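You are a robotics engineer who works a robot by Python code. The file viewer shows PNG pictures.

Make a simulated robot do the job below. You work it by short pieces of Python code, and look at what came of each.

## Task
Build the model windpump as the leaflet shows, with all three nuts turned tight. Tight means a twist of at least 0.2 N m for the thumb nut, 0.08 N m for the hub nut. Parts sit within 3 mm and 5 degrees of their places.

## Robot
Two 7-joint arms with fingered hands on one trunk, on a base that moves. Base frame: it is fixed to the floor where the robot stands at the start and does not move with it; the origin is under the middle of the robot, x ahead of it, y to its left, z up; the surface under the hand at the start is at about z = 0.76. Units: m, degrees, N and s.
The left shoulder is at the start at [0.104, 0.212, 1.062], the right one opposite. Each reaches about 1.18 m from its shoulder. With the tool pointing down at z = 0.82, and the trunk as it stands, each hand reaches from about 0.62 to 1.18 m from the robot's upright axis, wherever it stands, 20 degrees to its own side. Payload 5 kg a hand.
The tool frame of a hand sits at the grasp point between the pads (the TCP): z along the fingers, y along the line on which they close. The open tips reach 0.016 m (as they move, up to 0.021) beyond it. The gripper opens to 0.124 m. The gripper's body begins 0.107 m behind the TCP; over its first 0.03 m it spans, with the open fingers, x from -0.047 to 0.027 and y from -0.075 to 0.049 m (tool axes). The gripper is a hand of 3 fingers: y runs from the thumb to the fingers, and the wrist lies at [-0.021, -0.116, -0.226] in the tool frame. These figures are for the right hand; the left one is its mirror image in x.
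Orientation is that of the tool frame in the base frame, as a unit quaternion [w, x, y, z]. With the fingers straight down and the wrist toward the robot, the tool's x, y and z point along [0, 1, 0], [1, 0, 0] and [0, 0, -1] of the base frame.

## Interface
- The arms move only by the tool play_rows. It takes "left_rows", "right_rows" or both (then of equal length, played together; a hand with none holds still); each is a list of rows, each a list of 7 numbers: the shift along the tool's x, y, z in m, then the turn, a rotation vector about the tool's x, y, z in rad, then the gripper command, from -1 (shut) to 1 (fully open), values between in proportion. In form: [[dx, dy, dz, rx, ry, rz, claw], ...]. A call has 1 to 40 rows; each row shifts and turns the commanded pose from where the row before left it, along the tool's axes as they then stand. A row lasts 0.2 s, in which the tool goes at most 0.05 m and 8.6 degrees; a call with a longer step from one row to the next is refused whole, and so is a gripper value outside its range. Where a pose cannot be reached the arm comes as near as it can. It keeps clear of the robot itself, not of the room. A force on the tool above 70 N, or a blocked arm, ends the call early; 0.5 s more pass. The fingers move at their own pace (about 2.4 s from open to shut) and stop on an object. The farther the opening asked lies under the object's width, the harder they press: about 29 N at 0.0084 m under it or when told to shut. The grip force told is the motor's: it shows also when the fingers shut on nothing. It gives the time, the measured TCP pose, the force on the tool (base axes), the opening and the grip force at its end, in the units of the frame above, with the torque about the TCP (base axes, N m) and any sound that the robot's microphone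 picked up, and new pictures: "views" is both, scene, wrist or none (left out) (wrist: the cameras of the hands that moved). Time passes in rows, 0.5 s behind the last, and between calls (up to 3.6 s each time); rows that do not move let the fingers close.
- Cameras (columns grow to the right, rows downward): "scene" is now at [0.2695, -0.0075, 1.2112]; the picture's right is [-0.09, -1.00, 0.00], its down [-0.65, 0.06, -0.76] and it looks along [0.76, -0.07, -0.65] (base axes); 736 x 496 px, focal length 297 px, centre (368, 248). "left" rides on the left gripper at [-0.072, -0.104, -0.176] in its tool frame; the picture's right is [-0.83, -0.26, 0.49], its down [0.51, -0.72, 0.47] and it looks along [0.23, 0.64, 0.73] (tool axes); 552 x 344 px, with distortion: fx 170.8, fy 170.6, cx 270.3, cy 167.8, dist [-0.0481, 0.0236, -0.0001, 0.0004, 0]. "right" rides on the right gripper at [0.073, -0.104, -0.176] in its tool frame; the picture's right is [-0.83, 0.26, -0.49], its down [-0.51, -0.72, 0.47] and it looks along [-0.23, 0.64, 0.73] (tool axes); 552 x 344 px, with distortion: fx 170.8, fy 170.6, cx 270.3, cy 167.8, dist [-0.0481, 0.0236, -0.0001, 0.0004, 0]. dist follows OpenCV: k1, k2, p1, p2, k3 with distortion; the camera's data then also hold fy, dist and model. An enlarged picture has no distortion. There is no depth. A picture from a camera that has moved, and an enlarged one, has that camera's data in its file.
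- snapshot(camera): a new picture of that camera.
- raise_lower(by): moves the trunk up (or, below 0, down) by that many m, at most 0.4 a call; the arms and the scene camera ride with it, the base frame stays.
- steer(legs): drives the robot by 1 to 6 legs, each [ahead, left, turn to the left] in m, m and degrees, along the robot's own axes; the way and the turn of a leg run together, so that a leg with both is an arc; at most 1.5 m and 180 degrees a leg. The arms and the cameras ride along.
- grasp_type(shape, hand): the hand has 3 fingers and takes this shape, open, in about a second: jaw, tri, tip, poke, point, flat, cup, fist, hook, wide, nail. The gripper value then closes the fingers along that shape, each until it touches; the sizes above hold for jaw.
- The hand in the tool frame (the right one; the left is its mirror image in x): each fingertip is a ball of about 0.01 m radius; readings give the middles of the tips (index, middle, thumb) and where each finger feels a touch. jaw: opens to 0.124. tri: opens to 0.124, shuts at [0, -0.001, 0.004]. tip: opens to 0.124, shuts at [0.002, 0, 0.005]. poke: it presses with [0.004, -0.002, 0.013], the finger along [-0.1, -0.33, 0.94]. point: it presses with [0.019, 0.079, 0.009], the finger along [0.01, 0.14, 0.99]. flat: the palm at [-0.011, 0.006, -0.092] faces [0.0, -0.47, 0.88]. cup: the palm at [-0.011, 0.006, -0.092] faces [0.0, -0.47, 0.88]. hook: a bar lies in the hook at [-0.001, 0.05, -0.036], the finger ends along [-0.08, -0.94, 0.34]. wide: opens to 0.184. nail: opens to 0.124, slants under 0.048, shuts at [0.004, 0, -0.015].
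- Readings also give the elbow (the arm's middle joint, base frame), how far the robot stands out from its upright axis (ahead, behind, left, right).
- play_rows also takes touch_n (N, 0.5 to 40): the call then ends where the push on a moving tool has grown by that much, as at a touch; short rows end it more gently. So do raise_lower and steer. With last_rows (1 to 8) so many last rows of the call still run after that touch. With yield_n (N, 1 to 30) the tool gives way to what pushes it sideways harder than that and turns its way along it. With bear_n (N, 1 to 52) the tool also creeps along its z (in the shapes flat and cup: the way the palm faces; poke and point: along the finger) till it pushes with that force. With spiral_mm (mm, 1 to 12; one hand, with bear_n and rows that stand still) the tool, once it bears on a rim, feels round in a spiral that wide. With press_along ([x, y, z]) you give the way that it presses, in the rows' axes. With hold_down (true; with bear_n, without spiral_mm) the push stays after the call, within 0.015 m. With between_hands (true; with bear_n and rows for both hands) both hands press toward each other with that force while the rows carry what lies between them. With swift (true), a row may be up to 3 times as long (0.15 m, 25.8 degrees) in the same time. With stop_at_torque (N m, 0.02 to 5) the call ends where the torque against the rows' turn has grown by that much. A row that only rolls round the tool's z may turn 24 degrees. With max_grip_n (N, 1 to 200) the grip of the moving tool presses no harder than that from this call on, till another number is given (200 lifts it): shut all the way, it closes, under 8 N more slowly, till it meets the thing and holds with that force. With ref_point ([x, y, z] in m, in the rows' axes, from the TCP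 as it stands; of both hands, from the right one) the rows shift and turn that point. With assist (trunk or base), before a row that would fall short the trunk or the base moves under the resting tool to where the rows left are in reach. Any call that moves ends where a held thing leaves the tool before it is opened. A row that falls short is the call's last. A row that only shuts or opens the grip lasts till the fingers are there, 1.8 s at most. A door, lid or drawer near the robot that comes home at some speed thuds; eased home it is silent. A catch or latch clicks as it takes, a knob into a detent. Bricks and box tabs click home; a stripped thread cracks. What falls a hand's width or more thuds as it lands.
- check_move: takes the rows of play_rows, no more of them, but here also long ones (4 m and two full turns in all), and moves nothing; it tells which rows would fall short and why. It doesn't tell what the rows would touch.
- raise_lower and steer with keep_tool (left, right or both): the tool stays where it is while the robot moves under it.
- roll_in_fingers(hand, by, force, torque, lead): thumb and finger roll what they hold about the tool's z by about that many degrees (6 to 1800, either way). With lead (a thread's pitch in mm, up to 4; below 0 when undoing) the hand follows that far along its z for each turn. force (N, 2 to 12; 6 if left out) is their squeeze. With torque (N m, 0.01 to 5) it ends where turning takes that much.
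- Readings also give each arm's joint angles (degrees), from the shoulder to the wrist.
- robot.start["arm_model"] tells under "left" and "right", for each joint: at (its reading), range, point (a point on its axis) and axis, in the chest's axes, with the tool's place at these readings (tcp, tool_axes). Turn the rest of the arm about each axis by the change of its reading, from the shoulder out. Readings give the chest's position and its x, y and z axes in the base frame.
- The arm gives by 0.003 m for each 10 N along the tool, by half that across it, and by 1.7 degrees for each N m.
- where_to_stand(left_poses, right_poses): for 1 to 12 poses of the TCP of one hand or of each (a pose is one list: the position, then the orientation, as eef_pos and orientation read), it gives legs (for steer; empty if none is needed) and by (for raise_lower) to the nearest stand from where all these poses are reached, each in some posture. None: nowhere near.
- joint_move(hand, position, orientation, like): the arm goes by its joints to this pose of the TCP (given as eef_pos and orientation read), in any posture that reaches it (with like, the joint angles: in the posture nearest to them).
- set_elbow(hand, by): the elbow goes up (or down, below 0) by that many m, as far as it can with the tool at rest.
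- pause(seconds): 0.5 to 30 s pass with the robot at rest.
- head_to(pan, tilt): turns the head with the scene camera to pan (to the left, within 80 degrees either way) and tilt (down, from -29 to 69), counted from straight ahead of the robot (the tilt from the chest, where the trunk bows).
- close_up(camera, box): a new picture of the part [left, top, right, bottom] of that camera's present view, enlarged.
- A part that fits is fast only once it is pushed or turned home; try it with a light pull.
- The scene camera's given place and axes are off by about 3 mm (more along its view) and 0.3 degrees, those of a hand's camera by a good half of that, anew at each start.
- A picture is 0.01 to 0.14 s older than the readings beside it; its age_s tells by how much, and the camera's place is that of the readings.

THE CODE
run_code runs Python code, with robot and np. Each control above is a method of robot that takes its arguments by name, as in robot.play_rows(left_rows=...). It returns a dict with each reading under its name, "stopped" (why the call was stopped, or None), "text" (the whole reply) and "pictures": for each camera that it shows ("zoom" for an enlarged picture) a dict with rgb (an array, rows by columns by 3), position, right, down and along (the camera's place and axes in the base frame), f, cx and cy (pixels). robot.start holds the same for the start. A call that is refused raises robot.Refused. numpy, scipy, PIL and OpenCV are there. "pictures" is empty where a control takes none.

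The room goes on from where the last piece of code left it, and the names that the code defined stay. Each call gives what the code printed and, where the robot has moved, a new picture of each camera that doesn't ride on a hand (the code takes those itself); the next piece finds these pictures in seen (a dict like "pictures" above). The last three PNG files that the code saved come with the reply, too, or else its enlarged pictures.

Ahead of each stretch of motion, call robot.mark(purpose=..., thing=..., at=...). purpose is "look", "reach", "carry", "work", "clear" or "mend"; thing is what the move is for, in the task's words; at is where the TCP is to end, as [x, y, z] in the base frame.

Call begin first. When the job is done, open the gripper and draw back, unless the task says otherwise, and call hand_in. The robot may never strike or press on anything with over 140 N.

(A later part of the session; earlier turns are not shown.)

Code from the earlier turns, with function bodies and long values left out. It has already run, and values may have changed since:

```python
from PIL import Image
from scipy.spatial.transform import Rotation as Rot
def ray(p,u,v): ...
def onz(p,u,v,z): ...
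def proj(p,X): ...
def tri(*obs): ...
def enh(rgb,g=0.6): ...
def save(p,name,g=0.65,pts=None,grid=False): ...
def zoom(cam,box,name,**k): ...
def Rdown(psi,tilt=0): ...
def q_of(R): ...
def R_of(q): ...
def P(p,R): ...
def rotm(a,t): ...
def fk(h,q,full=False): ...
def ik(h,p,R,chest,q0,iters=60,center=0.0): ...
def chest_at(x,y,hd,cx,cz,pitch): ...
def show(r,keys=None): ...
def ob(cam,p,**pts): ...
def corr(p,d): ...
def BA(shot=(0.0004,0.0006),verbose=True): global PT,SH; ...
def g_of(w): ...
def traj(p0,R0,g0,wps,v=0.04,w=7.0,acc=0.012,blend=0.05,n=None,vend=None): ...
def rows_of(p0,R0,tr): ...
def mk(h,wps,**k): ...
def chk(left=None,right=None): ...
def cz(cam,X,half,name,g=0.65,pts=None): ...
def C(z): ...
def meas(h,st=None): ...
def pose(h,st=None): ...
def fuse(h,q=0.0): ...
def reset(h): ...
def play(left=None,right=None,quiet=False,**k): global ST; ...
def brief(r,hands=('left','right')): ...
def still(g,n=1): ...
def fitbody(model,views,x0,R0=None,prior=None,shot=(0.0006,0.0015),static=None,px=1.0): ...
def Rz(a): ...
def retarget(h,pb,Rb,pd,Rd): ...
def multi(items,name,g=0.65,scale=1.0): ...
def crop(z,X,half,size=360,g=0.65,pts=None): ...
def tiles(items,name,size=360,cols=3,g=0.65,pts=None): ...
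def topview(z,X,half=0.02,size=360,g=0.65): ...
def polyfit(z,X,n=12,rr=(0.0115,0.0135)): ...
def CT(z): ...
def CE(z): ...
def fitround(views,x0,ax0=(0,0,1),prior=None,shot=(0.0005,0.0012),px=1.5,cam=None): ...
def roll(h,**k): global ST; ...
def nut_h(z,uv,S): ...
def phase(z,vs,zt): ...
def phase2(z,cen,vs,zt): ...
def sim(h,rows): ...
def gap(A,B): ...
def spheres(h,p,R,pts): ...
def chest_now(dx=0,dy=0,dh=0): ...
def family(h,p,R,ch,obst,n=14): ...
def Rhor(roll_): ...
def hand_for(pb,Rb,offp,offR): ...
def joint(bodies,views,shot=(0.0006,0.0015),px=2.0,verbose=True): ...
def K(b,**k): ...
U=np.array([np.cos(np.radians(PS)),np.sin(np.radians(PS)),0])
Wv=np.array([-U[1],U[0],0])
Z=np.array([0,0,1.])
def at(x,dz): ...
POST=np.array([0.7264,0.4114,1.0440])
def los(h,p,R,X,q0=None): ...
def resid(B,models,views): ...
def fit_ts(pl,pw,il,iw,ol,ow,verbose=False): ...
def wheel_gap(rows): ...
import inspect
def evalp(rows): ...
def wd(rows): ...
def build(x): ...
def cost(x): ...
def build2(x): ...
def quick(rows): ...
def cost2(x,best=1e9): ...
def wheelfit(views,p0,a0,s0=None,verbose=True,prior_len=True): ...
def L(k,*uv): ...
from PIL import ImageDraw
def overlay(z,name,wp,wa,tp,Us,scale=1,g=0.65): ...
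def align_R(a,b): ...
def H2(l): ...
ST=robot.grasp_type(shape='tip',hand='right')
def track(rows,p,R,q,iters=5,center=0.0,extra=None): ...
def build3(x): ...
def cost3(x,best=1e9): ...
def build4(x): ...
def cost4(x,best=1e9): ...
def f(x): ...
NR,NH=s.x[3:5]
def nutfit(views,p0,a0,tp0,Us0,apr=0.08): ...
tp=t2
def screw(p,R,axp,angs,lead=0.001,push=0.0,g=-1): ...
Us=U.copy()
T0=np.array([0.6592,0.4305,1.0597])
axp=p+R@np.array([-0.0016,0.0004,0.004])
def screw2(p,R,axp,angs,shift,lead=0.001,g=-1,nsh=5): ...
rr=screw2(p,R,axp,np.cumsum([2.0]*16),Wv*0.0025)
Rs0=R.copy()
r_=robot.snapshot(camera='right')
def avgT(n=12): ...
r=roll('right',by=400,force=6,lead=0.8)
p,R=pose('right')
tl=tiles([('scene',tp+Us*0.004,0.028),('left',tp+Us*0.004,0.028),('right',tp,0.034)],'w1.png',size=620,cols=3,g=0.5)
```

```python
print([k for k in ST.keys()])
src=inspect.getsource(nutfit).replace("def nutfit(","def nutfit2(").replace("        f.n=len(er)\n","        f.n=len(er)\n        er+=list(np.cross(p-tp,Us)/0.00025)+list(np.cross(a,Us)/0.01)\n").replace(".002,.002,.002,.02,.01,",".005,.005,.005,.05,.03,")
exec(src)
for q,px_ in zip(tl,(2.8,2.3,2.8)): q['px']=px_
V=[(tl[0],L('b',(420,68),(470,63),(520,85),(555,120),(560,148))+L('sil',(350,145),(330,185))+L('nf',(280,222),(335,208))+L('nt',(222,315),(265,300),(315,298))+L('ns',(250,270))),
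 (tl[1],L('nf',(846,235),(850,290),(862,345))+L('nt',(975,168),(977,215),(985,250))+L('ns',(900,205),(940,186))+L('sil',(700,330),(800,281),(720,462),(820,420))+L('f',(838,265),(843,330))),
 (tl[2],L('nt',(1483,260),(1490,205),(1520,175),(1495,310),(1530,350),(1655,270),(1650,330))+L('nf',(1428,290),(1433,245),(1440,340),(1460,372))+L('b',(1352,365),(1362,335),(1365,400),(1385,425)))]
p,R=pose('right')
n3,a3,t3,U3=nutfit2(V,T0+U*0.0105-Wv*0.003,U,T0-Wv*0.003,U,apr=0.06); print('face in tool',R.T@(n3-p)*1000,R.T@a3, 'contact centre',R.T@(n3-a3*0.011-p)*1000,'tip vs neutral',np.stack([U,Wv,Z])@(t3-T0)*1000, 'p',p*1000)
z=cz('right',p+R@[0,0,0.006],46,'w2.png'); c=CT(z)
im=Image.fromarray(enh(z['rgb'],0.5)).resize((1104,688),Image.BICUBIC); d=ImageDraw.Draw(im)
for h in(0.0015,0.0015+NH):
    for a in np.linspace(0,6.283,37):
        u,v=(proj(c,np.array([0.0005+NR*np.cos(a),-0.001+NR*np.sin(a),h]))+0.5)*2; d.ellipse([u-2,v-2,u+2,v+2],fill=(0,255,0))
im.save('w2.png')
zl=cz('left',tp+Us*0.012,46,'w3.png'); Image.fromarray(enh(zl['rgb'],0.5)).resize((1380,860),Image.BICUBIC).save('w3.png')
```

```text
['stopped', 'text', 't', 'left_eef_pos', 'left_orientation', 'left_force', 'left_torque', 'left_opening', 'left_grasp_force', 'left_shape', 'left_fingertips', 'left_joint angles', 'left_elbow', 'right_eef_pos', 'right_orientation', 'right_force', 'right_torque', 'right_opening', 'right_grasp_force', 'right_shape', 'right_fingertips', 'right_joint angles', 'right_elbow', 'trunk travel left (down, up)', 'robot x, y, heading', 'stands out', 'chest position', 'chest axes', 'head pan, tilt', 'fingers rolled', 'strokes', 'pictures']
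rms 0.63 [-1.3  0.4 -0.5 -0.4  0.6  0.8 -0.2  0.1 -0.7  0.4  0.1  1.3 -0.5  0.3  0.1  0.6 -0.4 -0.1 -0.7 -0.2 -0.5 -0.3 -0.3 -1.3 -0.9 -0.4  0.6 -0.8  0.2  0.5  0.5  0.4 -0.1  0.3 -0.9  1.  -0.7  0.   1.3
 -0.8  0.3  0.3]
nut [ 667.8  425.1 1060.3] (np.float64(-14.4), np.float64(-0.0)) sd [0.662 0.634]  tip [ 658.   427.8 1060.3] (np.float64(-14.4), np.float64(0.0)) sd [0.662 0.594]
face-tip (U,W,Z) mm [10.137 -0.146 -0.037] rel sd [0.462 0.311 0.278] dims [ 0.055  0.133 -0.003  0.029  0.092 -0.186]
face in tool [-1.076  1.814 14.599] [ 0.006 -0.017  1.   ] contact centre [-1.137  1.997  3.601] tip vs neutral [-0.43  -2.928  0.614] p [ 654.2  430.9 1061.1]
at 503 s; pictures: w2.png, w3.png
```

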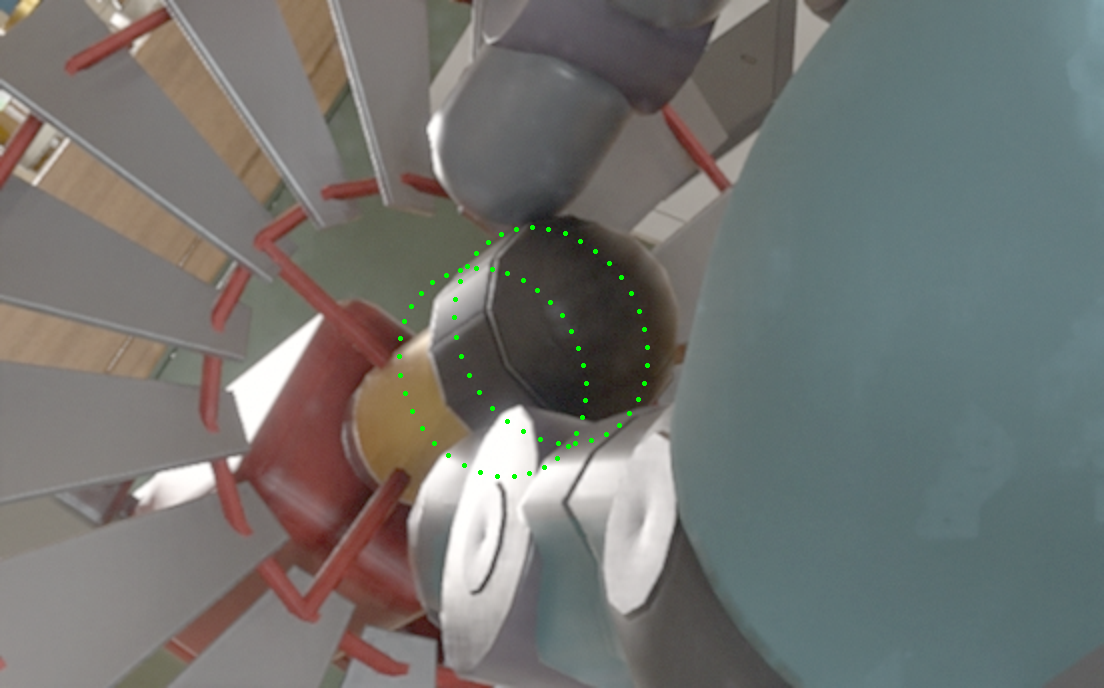

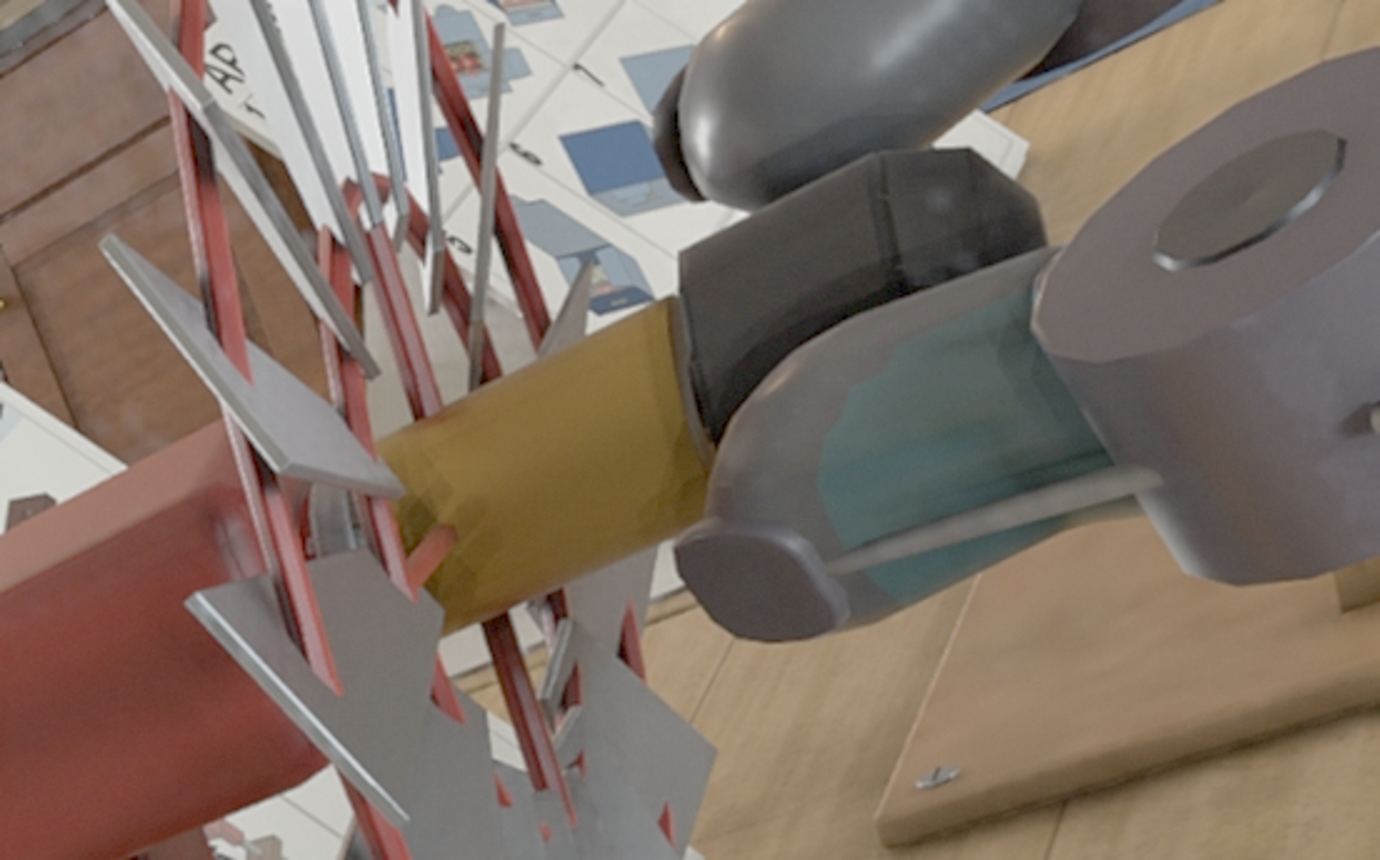

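```python
p,R=pose('right'); A=p+R@np.array([-0.0017,0.0022,0.0036])+Wv*0.001
Rn=Rot.from_rotvec(Us*np.radians(-22)).as_matrix()@R
pe=A-Rn@np.array([0.0015,-0.001,0.0036])+Us*0.002
go=g_of(0.031)
rows=[[0,0,0,0,0,0,go]]+rows_of(p,R,traj(p,R,go,[(pe,Rn,go)],v=0.004,w=7,acc=0.003))
r=play(right=rows)
p,R=pose('right')
def ov(name,cx=0.0015,cy=-0.001,h0=-0.0004):
    p,R=pose('right'); z=cz('right',p+R@[0,0,0.006],46,name); c=CT(z)
    im=Image.fromarray(enh(z['rgb'],0.5)).resize((1104,688),Image.BICUBIC); d=ImageDraw.Draw(im)
    for h in(h0,h0+NH):
        for a in np.linspace(0,6.283,37):
            u,v=(proj(c,np.array([cx+NR*np.cos(a),cy+NR*np.sin(a),h]))+0.5)*2; d.ellipse([u-2,v-2,u+2,v+2],fill=(0,255,0))
    im.save(name)
ov('w2.png')
tl=tiles([('scene',tp+Us*0.004,0.028),('left',tp+Us*0.004,0.028),('right',tp,0.034)],'w1.png',size=620,cols=3,g=0.5)
```

```text
t 505.2 stopped: None
right [0.655 0.426 1.06 ] yhead -105.45 z [ 0.962 -0.271 -0.009] F [0.1, -0.3, 1.2] T [-0.01, 0.02, 0.01] open 0.0323 gf 0.1 q [52.4, -13.3, -77.3, 94.6, -96.7, -113.3, 120.0]
    right_fingertips [[0.0017, 0.0256, 0.0048], [-0.0129, -0.0044, -0.0567], [0.0003, -0.0259, 0.0028]]
    right joints allow a turn about the tool's z of [40.0, -280.0]
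  est right [0.655 0.427 1.059] sd 0.57
at 505 s; pictures: scene, w2.png, w1.png
```

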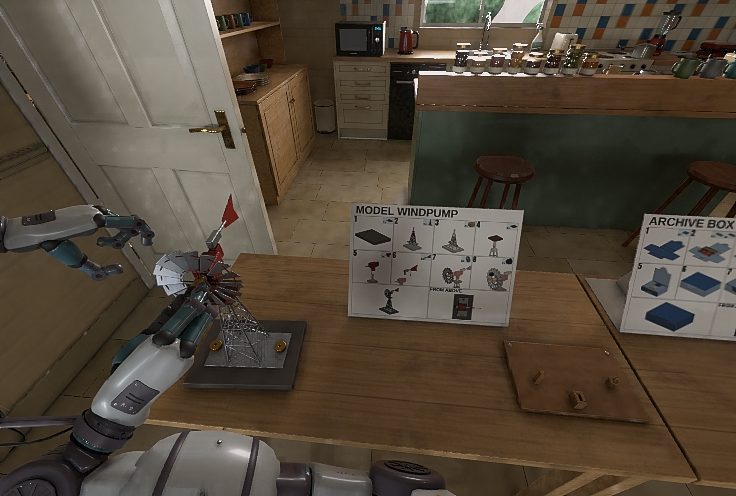

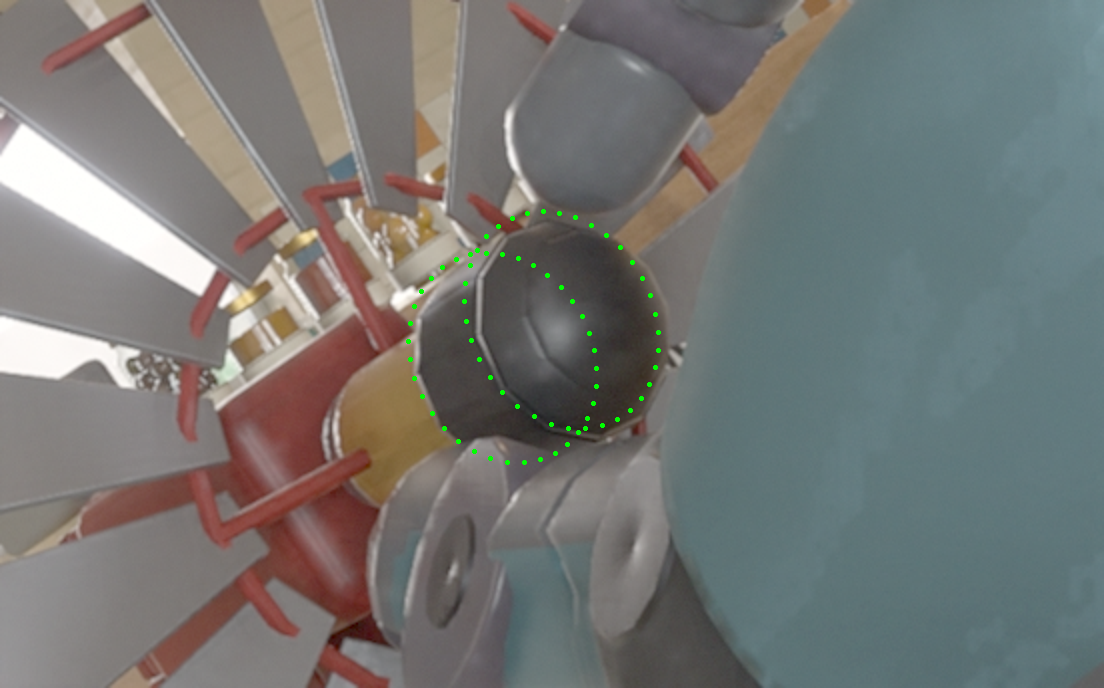

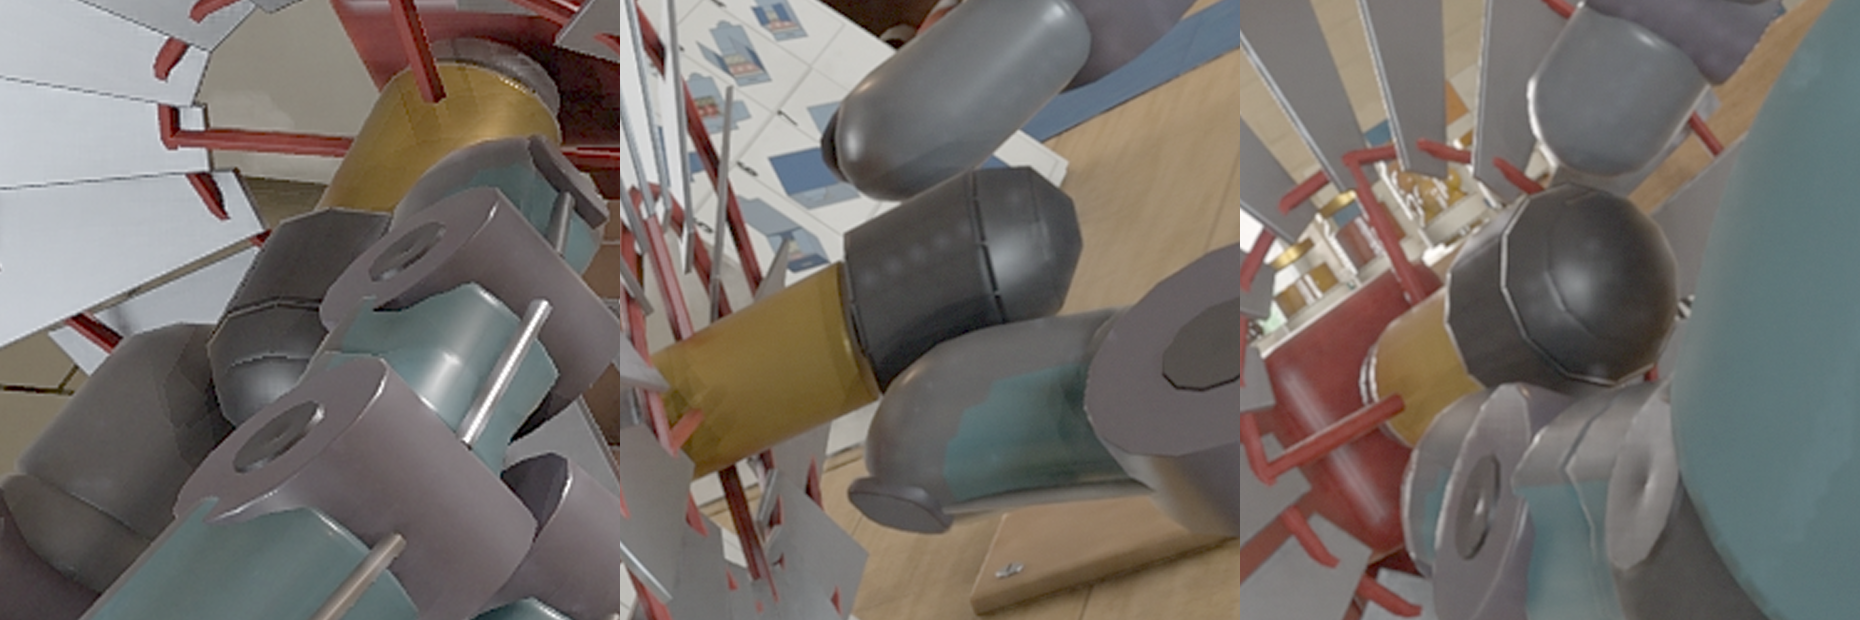

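```python
r=play(right=[[0,0,0,0,0,0,-1]]+still(-1,1),max_grip_n=20); Tb=np.array(r['right_torque'])@Us
p,R=pose('right'); tc=np.mean([a for a in r['right_touch'] if a is not None and len(a)==3],0); print('touch mid',tc)
axp=p+R@np.array([0.001,-0.001,0.004]); Rs0=R.copy()
rr=screw2(p,R,axp,np.cumsum([1.5]*15),Wv*0.0,lead=0.001)
r=play(right=rr,stop_at_torque=0.11)
p,R=pose('right'); print('turned',np.degrees(Rot.from_matrix(R@Rs0.T).as_rotvec()@Us),'T axis before',Tb,'after',np.array(r['right_torque'])@Us)
tl=tiles([('scene',tp+Us*0.004,0.028),('left',tp+Us*0.004,0.028),('right',tp,0.034)],'w1.png',size=620,cols=3,g=0.5)
```

```text
t 506.9 stopped: None
right [0.656 0.426 1.059] yhead -105.35 z [ 0.963 -0.27  -0.009] F [0.5, -0.1, 0.9] T [0.05, -0.03, -0.01] open 0.0186 gf 20.0 q [52.4, -13.3, -77.3, 94.5, -96.7, -113.3, 120.3]
    right_mean force [0.14, 0.12, 0.14]
    right_fingertips [[0.0017, 0.0159, 0.0052], [-0.013, -0.0042, -0.0652], [0.0002, -0.0201, 0.0034]]
    right_touch [[0.002, 0.0099, 0.0047], None, [0.0003, -0.0122, 0.0036]]
    right joints allow a turn about the tool's z of [40.0, -280.0]
  est right [0.655 0.427 1.059] sd 0.48
touch mid [ 0.001 -0.001  0.004]
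t 510.3 stopped: stopped in row 11 (right hand): the torque grew by the amount asked; the commanded pose is now the measured one
  > stopped in row 11 (right hand): the torque grew by the amount asked; the commanded pose is now the measured one
right [0.654 0.426 1.06 ] yhead -105.54 z [ 0.964 -0.267  0.002] F [0.7, -0.2, 0.8] T [-0.12, -0.02, -0.08] open 0.0185 gf 20.4 q [49.5, -16.9, -73.7, 93.3, -94.9, -115.5, 133.6]
    right_fingertips [[0.0017, 0.0159, 0.0052], [-0.0123, -0.0025, -0.0707], [-0.0015, -0.0192, 0.0047]]
    right_touch [[0.0018, 0.0099, 0.0054], None, [-0.0013, -0.0122, 0.0019]]
    right joints allow a turn about the tool's z of [30.0, -230.0]
  est right [0.654 0.426 1.06 ] sd 0.8
turned 15.13026856588266 T axis before 0.05635839730695104 after -0.10974720543286373
at 510 s; pictures: scene, w1.png
```

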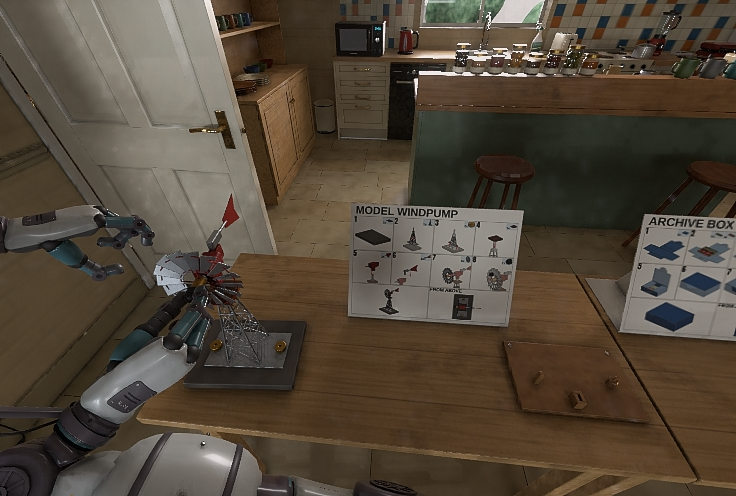

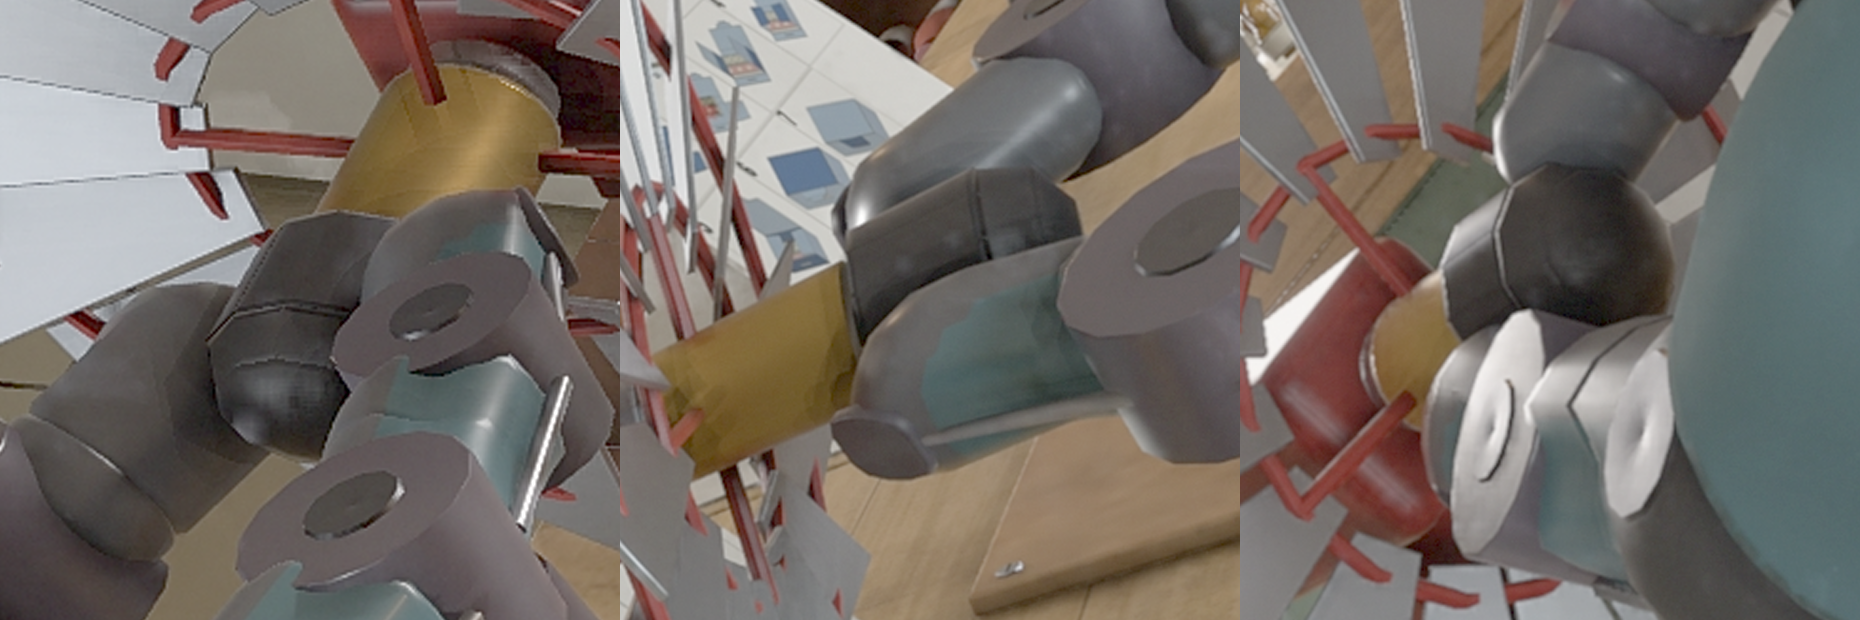

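```python
Ts=[np.array(r['right_torque'])]
for i in range(5):
    r_=robot.pause(seconds=0.5); Ts.append(np.array(r_['right_torque'])); ST=r_; fuse('right',0.0001)
Ts=np.array(Ts); print((Ts@Us).round(3),(Ts@Us).mean(),Ts.mean(0)); brief(ST,['right'])
```

```text
[-0.11  -0.081 -0.1   -0.08  -0.126 -0.156] -0.1088555636965249 [-0.117 -0.012 -0.038]
t 512.9 stopped: None
right [0.654 0.426 1.06 ] yhead -105.52 z [ 0.964 -0.268 -0.   ] F [0.7, 0.3, 0.4] T [-0.16, 0.01, -0.05] open 0.0184 gf 19.5 q [49.5, -16.9, -73.7, 93.3, -94.9, -115.5, 133.6]
    right_mean force [0.54, 0.4, -0.01]
    right_fingertips [[0.0017, 0.0159, 0.0052], [-0.0123, -0.0025, -0.0707], [-0.0015, -0.0192, 0.0047]]
    right_touch [[0.0023, 0.0093, 0.0046], None, [0.0001, -0.0121, 0.0019]]
at 513 s; pictures: scene
```

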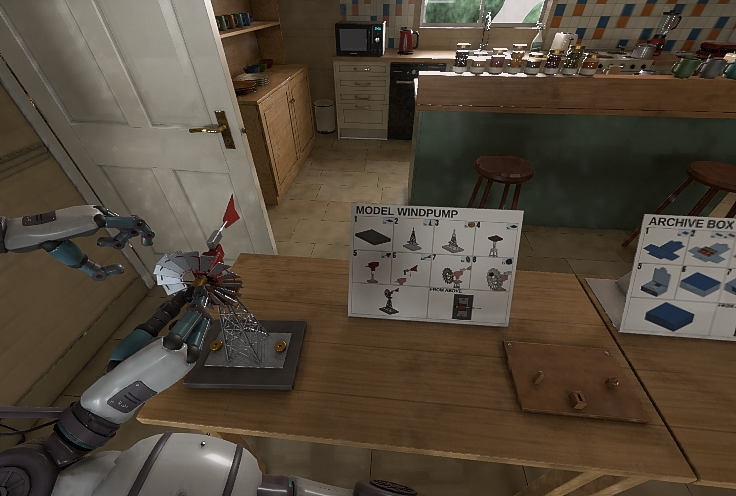

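```python
p,R=pose('right'); axp=p+R@np.array([0.001,-0.001,0.004]); Q=lambda a:Rot.from_rotvec(Us*np.radians(a)).as_matrix()
tr=[(axp+Q(a)@(p-axp)+Wv*s_,Q(a)@R,-1) for a,s_ in[(1,0),(2,0),(2,0.001),(2,0.002),(2,0.003)]]
r=play(right=rows_of(p,R,tr)); Ts=[np.array(r['right_torque'])]
for i in range(3):
    r_=robot.pause(seconds=0.5); Ts.append(np.array(r_['right_torque'])); ST=r_; fuse('right',0.0001)
Ts=np.array(Ts); print((Ts@Us).round(3),(Ts@Us).mean(),Ts.mean(0)); brief(ST,['right'])
tl=tiles([('scene',tp+Us*0.004,0.028),('left',tp+Us*0.004,0.028),('scene',tp+Us*0.1,0.13)],'w1.png',size=620,cols=3,g=0.5)
```

```text
t 514.1 stopped: None
right [0.657 0.429 1.059] yhead -105.83 z [ 0.962 -0.272  0.004] F [-0.9, -1.7, 0.9] T [-0.15, 0.0, -0.11] open 0.0184 gf 19.8 q [48.7, -17.9, -72.8, 92.5, -95.1, -115.4, 135.6]
    right_fingertips [[0.0017, 0.0159, 0.0052], [-0.0123, -0.0025, -0.0707], [0.0005, -0.0199, 0.003]]
    right_touch [[0.0017, 0.01, 0.0043], None, [0.0005, -0.012, 0.0012]]
    right joints allow a turn about the tool's z of [20.0, -230.0]
  est right [0.655 0.429 1.06 ] sd 0.36
[-0.144 -0.141 -0.137 -0.117] -0.1348311695676893 [-0.143 -0.007 -0.112]
t 515.6 stopped: None
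right [0.657 0.429 1.059] yhead -105.76 z [ 0.963 -0.271  0.005] F [-0.2, -2.4, -0.8] T [-0.13, -0.03, -0.09] open 0.0187 gf 19.8 q [48.7, -17.9, -72.8, 92.6, -95.0, -115.4, 135.6]
    right_mean force [0.51, -1.95, 0.24]
    right_fingertips [[0.0022, 0.0154, 0.005], [-0.0123, -0.0025, -0.0707], [0.0008, -0.0203, 0.0038]]
    right_touch [[0.0018, 0.0102, 0.0049], None, [0.001, -0.0115, 0.0024]]
at 516 s; pictures: scene, w1.png
```

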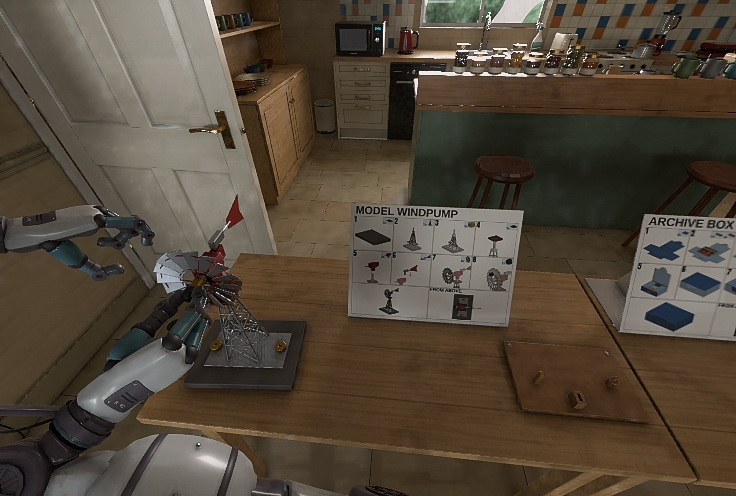

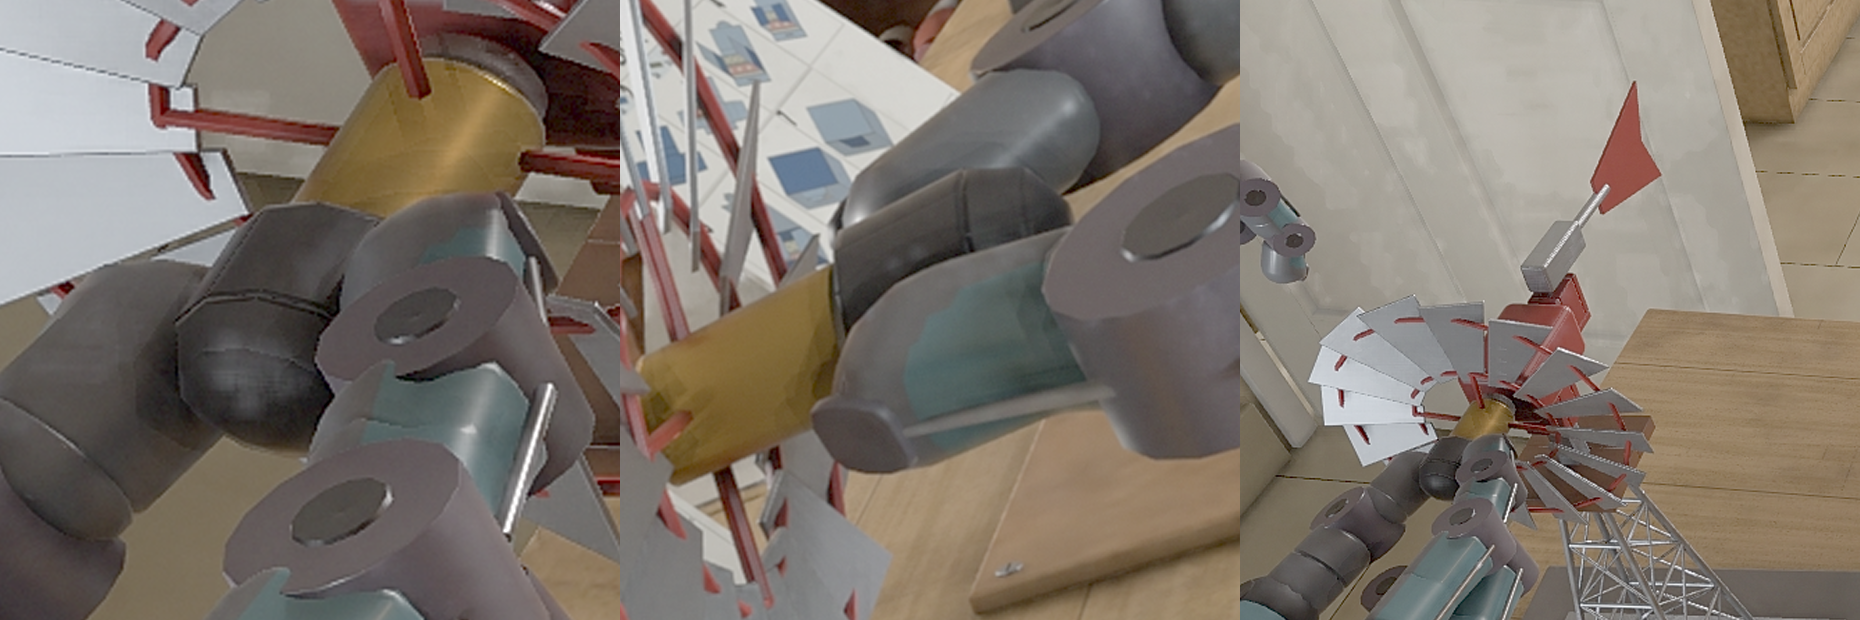

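```python
p,R=pose('right'); g1=g_of(0.036)
pe=p-Us*0.10
rows=[[0,0,0,0,0,0,g1]]+rows_of(p,R,traj(p,R,g1,[(p-Us*0.035,R,g_of(0.045)),(pe,R,1.0)],v=0.02,acc=0.005,blend=0.01))
chk(right=rows)
robot.mark(purpose='clear',thing='hub nut',at=[float(a) for a in pe])
r=play(right=rows)
tl=tiles([('scene',tp+Us*0.012,0.035),('left',tp+Us*0.012,0.035),('right',tp+Us*0.02,0.05),('scene',np.r_[POST[:2],1.05],0.12),('left',np.r_[POST[:2],1.05]+U*0.03,0.13),('scene',np.r_[POST[:2],0.80],0.13)],'w1.png',size=620,cols=3,g=0.6)
zf=cz('scene',np.array([0.76,-0.05,0.88]),92,'w2.png')
```

```text
every row is in reach
right fingertips at the last pose, as now bent (base frame): [[0.561, 0.441, 1.066], [0.491, 0.476, 1.048], [0.568, 0.475, 1.056]]
t 519.3 stopped: None
right [0.56  0.458 1.06 ] yhead -105.66 z [ 0.963 -0.27   0.002] F [-0.1, 0.0, 0.1] T [-0.03, -0.02, -0.02] open 0.0833 gf 0.0 q [38.3, -20.0, -77.7, 96.7, -106.7, -115.4, 131.9]
    right_fingertips [[0.0003, 0.0522, 0.005], [-0.0117, -0.0039, -0.0571], [0.0, -0.0531, 0.003]]
    right joints allow a turn about the tool's z of [10.0, -250.0]
  est right [0.56  0.457 1.06 ] sd 0.43
at 520 s; pictures: scene, w1.png, w2.png
```

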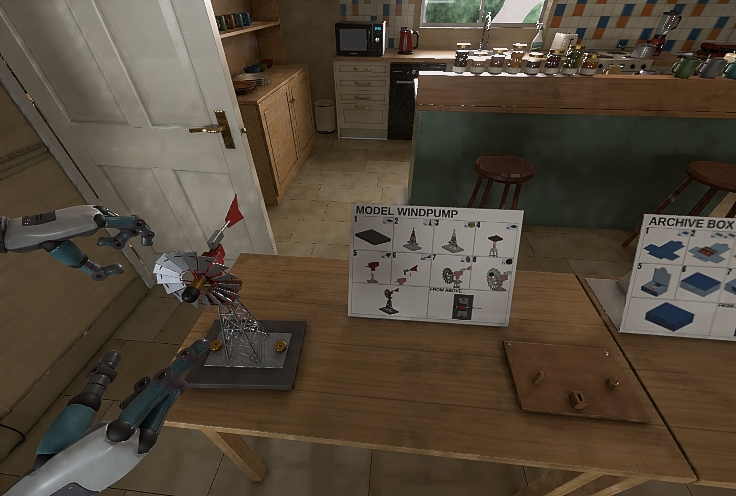

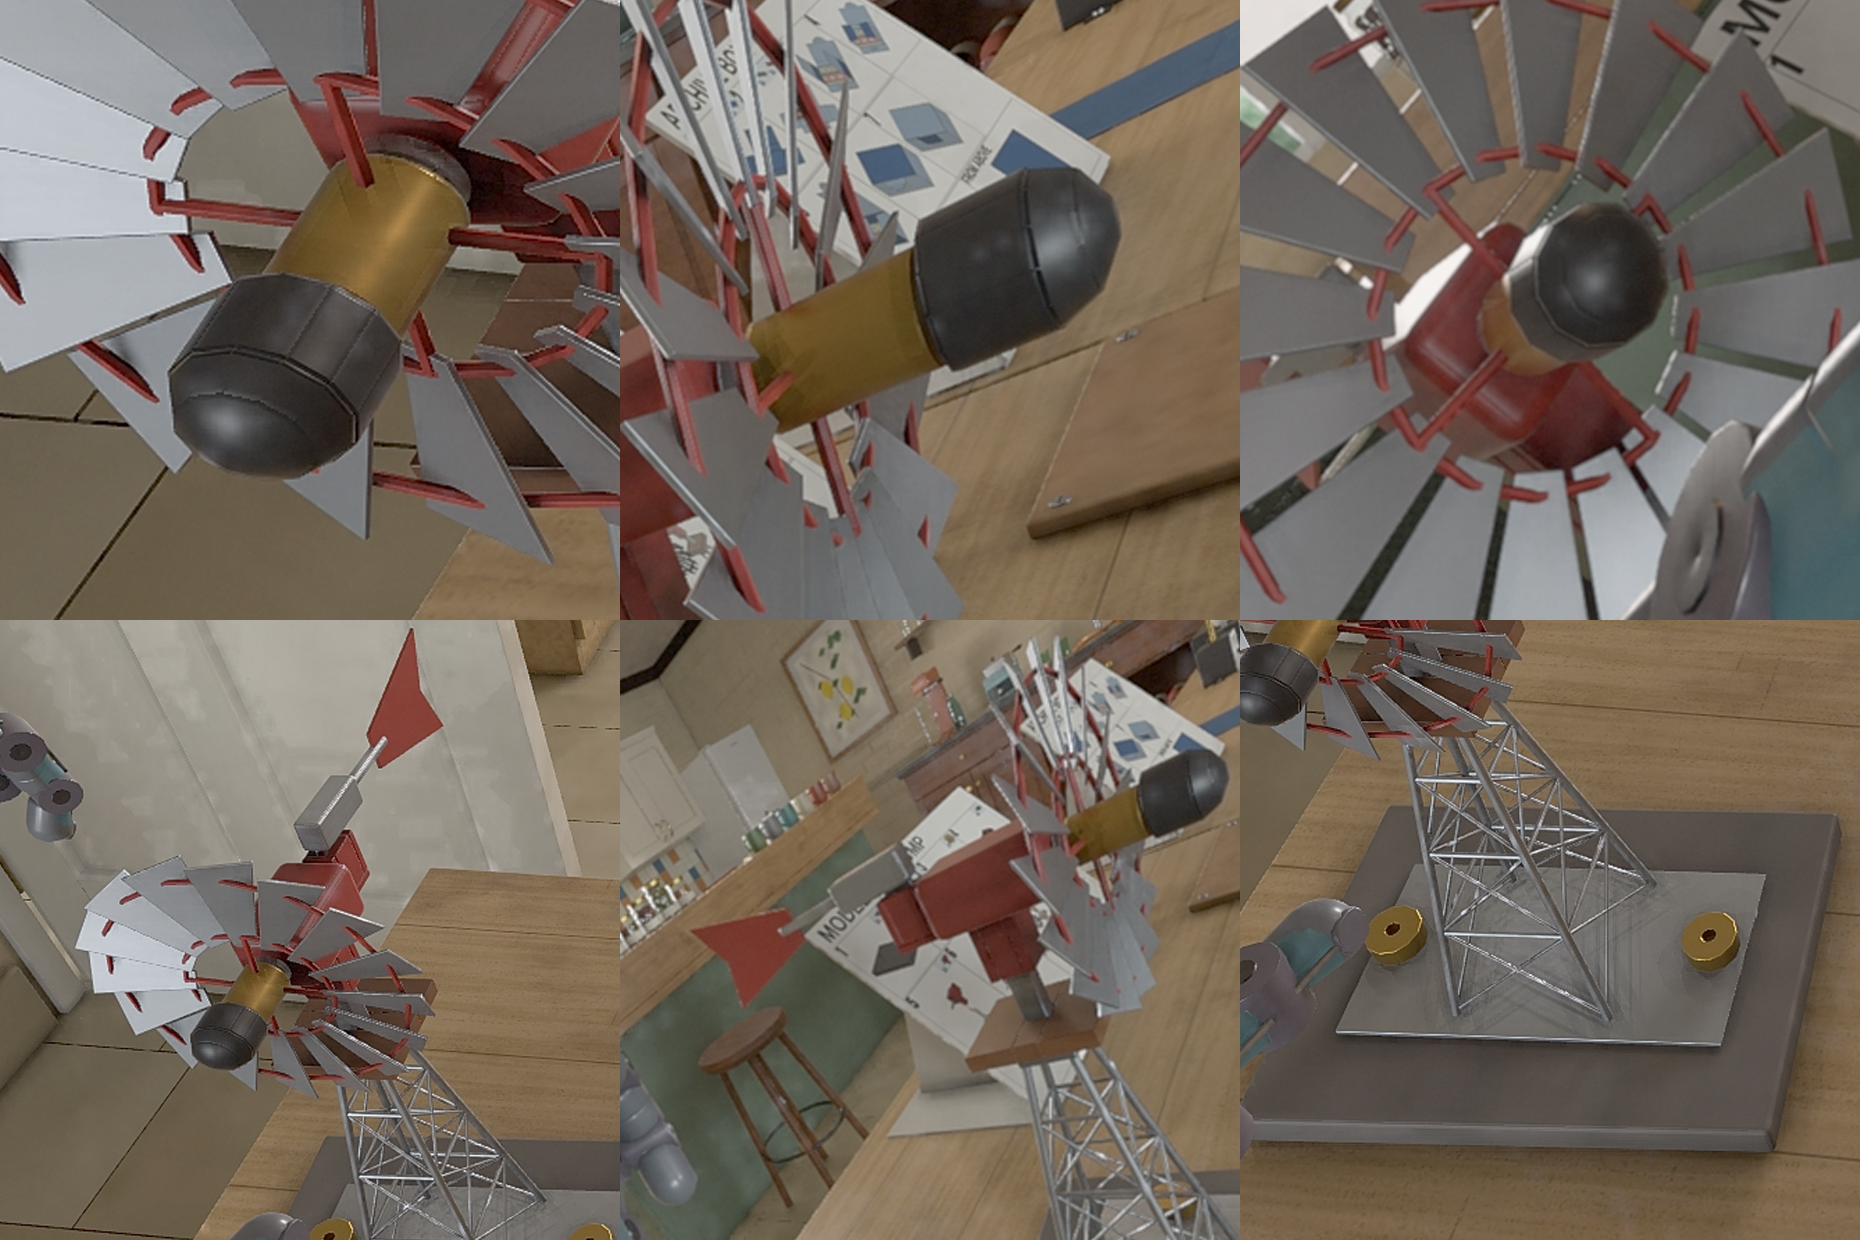

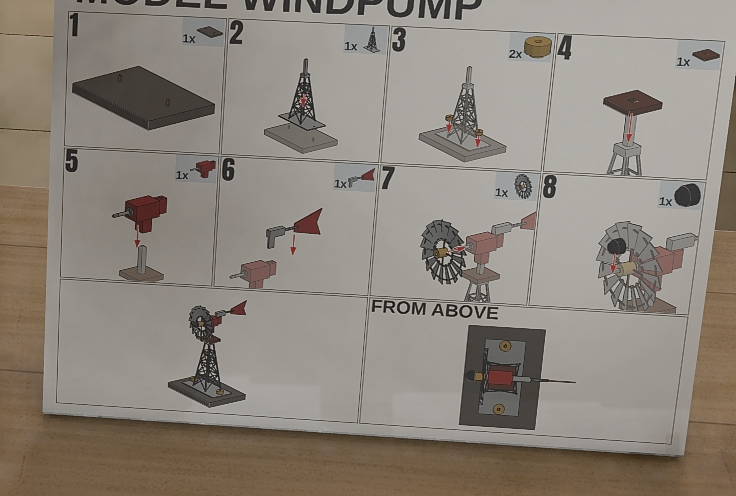

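```python
for q,px_ in zip(tl[:3],(2.3,2.0,2.0)): q['px']=px_
V=[(tl[0],L('nf',(235,279),(283,273),(335,286),(378,313),(402,350))+L('nt',(190,353),(240,348),(292,360),(335,388),(358,422),(170,378))+L('ns',(212,315),(380,392))+L('b',(365,155),(410,158),(450,182),(468,215))+L('sil',(300,213),(280,248),(440,275),(420,308))),
 (tl[1],L('nf',(917,221),(914,260),(928,320),(950,368))+L('nt',(1025,171),(1025,215),(1037,270),(1060,325))+L('ns',(970,196),(1005,349))+L('sil',(800,299),(880,263),(830,411),(900,381))),
 (tl[2],L('nt',(1532,280),(1540,240),(1570,208),(1550,322),(1590,346),(1630,340),(1665,290),(1650,228))+L('nf',(1507,285),(1515,325),(1550,356)))]
n4,a4,t4,U4=nutfit2(V,T0+U*0.0101,U,T0,U,apr=0.06); print('tip vs neutral (U,W,Z) mm',np.stack([U,Wv,Z])@(t4-(POST-U*0.0705+Z*(1.0605-POST[2])))*1000)
sc=robot.snapshot(camera='scene')['pictures']['scene']
z1=robot.close_up(camera='scene',box=[350,280,440,322])['pictures']['zoom']; Image.fromarray(enh(z1['rgb'],0.7)).save('w2.png')
tl2=tiles([('left',np.r_[POST[:2],1.06]+U*0.04,0.04),('scene',np.r_[POST[:2],1.07]+U*0.04,0.04),('left',np.r_[POST[:2],1.0],0.05),('left',np.r_[POST[:2],0.79]+Wv*0.06,0.04)],'w1.png',size=480,cols=4,g=0.6)
```

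```text
rms 0.51 [ 0.7 -0.5 -0.7 -1.  -0.2  0.3 -0.   0.7  0.2  0.7 -0.1 -1.1 -1.  -0.8  0.7  0.2 -0.5  0.6 -0.2  0.5  0.5  0.7  0.7  0.   0.5 -0.5 -0.1 -0.4 -0.2 -0.2 -0.3  0.  -0.9 -0.3 -0.5  0.5 -0.2  0.1  0.2
  0.2  0.3  0.1  0.3 -0.   0.1 -0.5]
nut [ 668.6  428.  1060.1] (np.float64(-16.4), np.float64(-0.0)) sd [0.584 0.511]  tip [ 659.   430.7 1060.1] (np.float64(-16.4), np.float64(-0.0)) sd [0.691 0.619]
face-tip (U,W,Z) mm [9.96  0.089 0.044] rel sd [0.558 0.291 0.277] dims [-0.022  0.096 -0.002 -0.031 -0.056 -0.056]
tip vs neutral (U,W,Z) mm [ 0.373 -0.164 -0.427]
at 520 s; pictures: w2.png, w1.png
```

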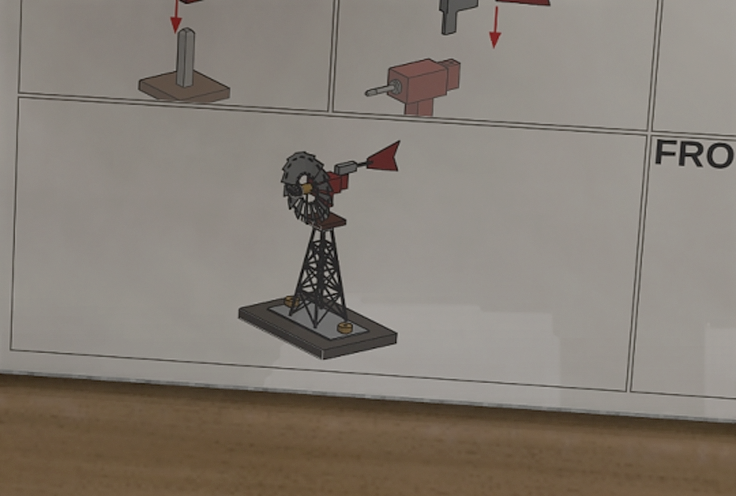

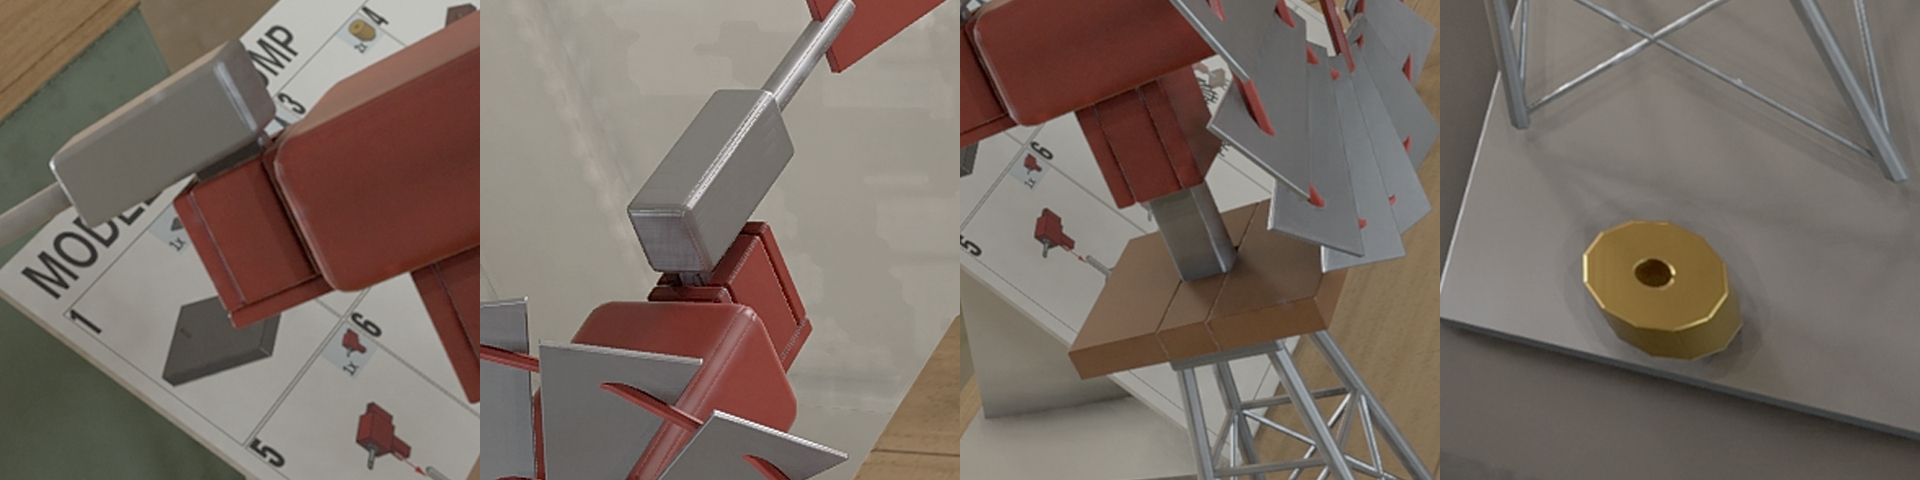

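```python
z1=robot.close_up(camera='scene',box=[438,250,518,296])['pictures']['zoom']; Image.fromarray(enh(z1['rgb'],0.6)).resize((1472,846),Image.BICUBIC).save('w2.png')
z2=robot.close_up(camera='scene',box=[385,250,447,292])['pictures']['zoom']; Image.fromarray(enh(z2['rgb'],0.6)).resize((1104,748),Image.BICUBIC).save('w3.png')
print(z1['rgb'].shape)
```

```text
(496, 736, 3)
at 520 s; pictures: w2.png, w3.png
```

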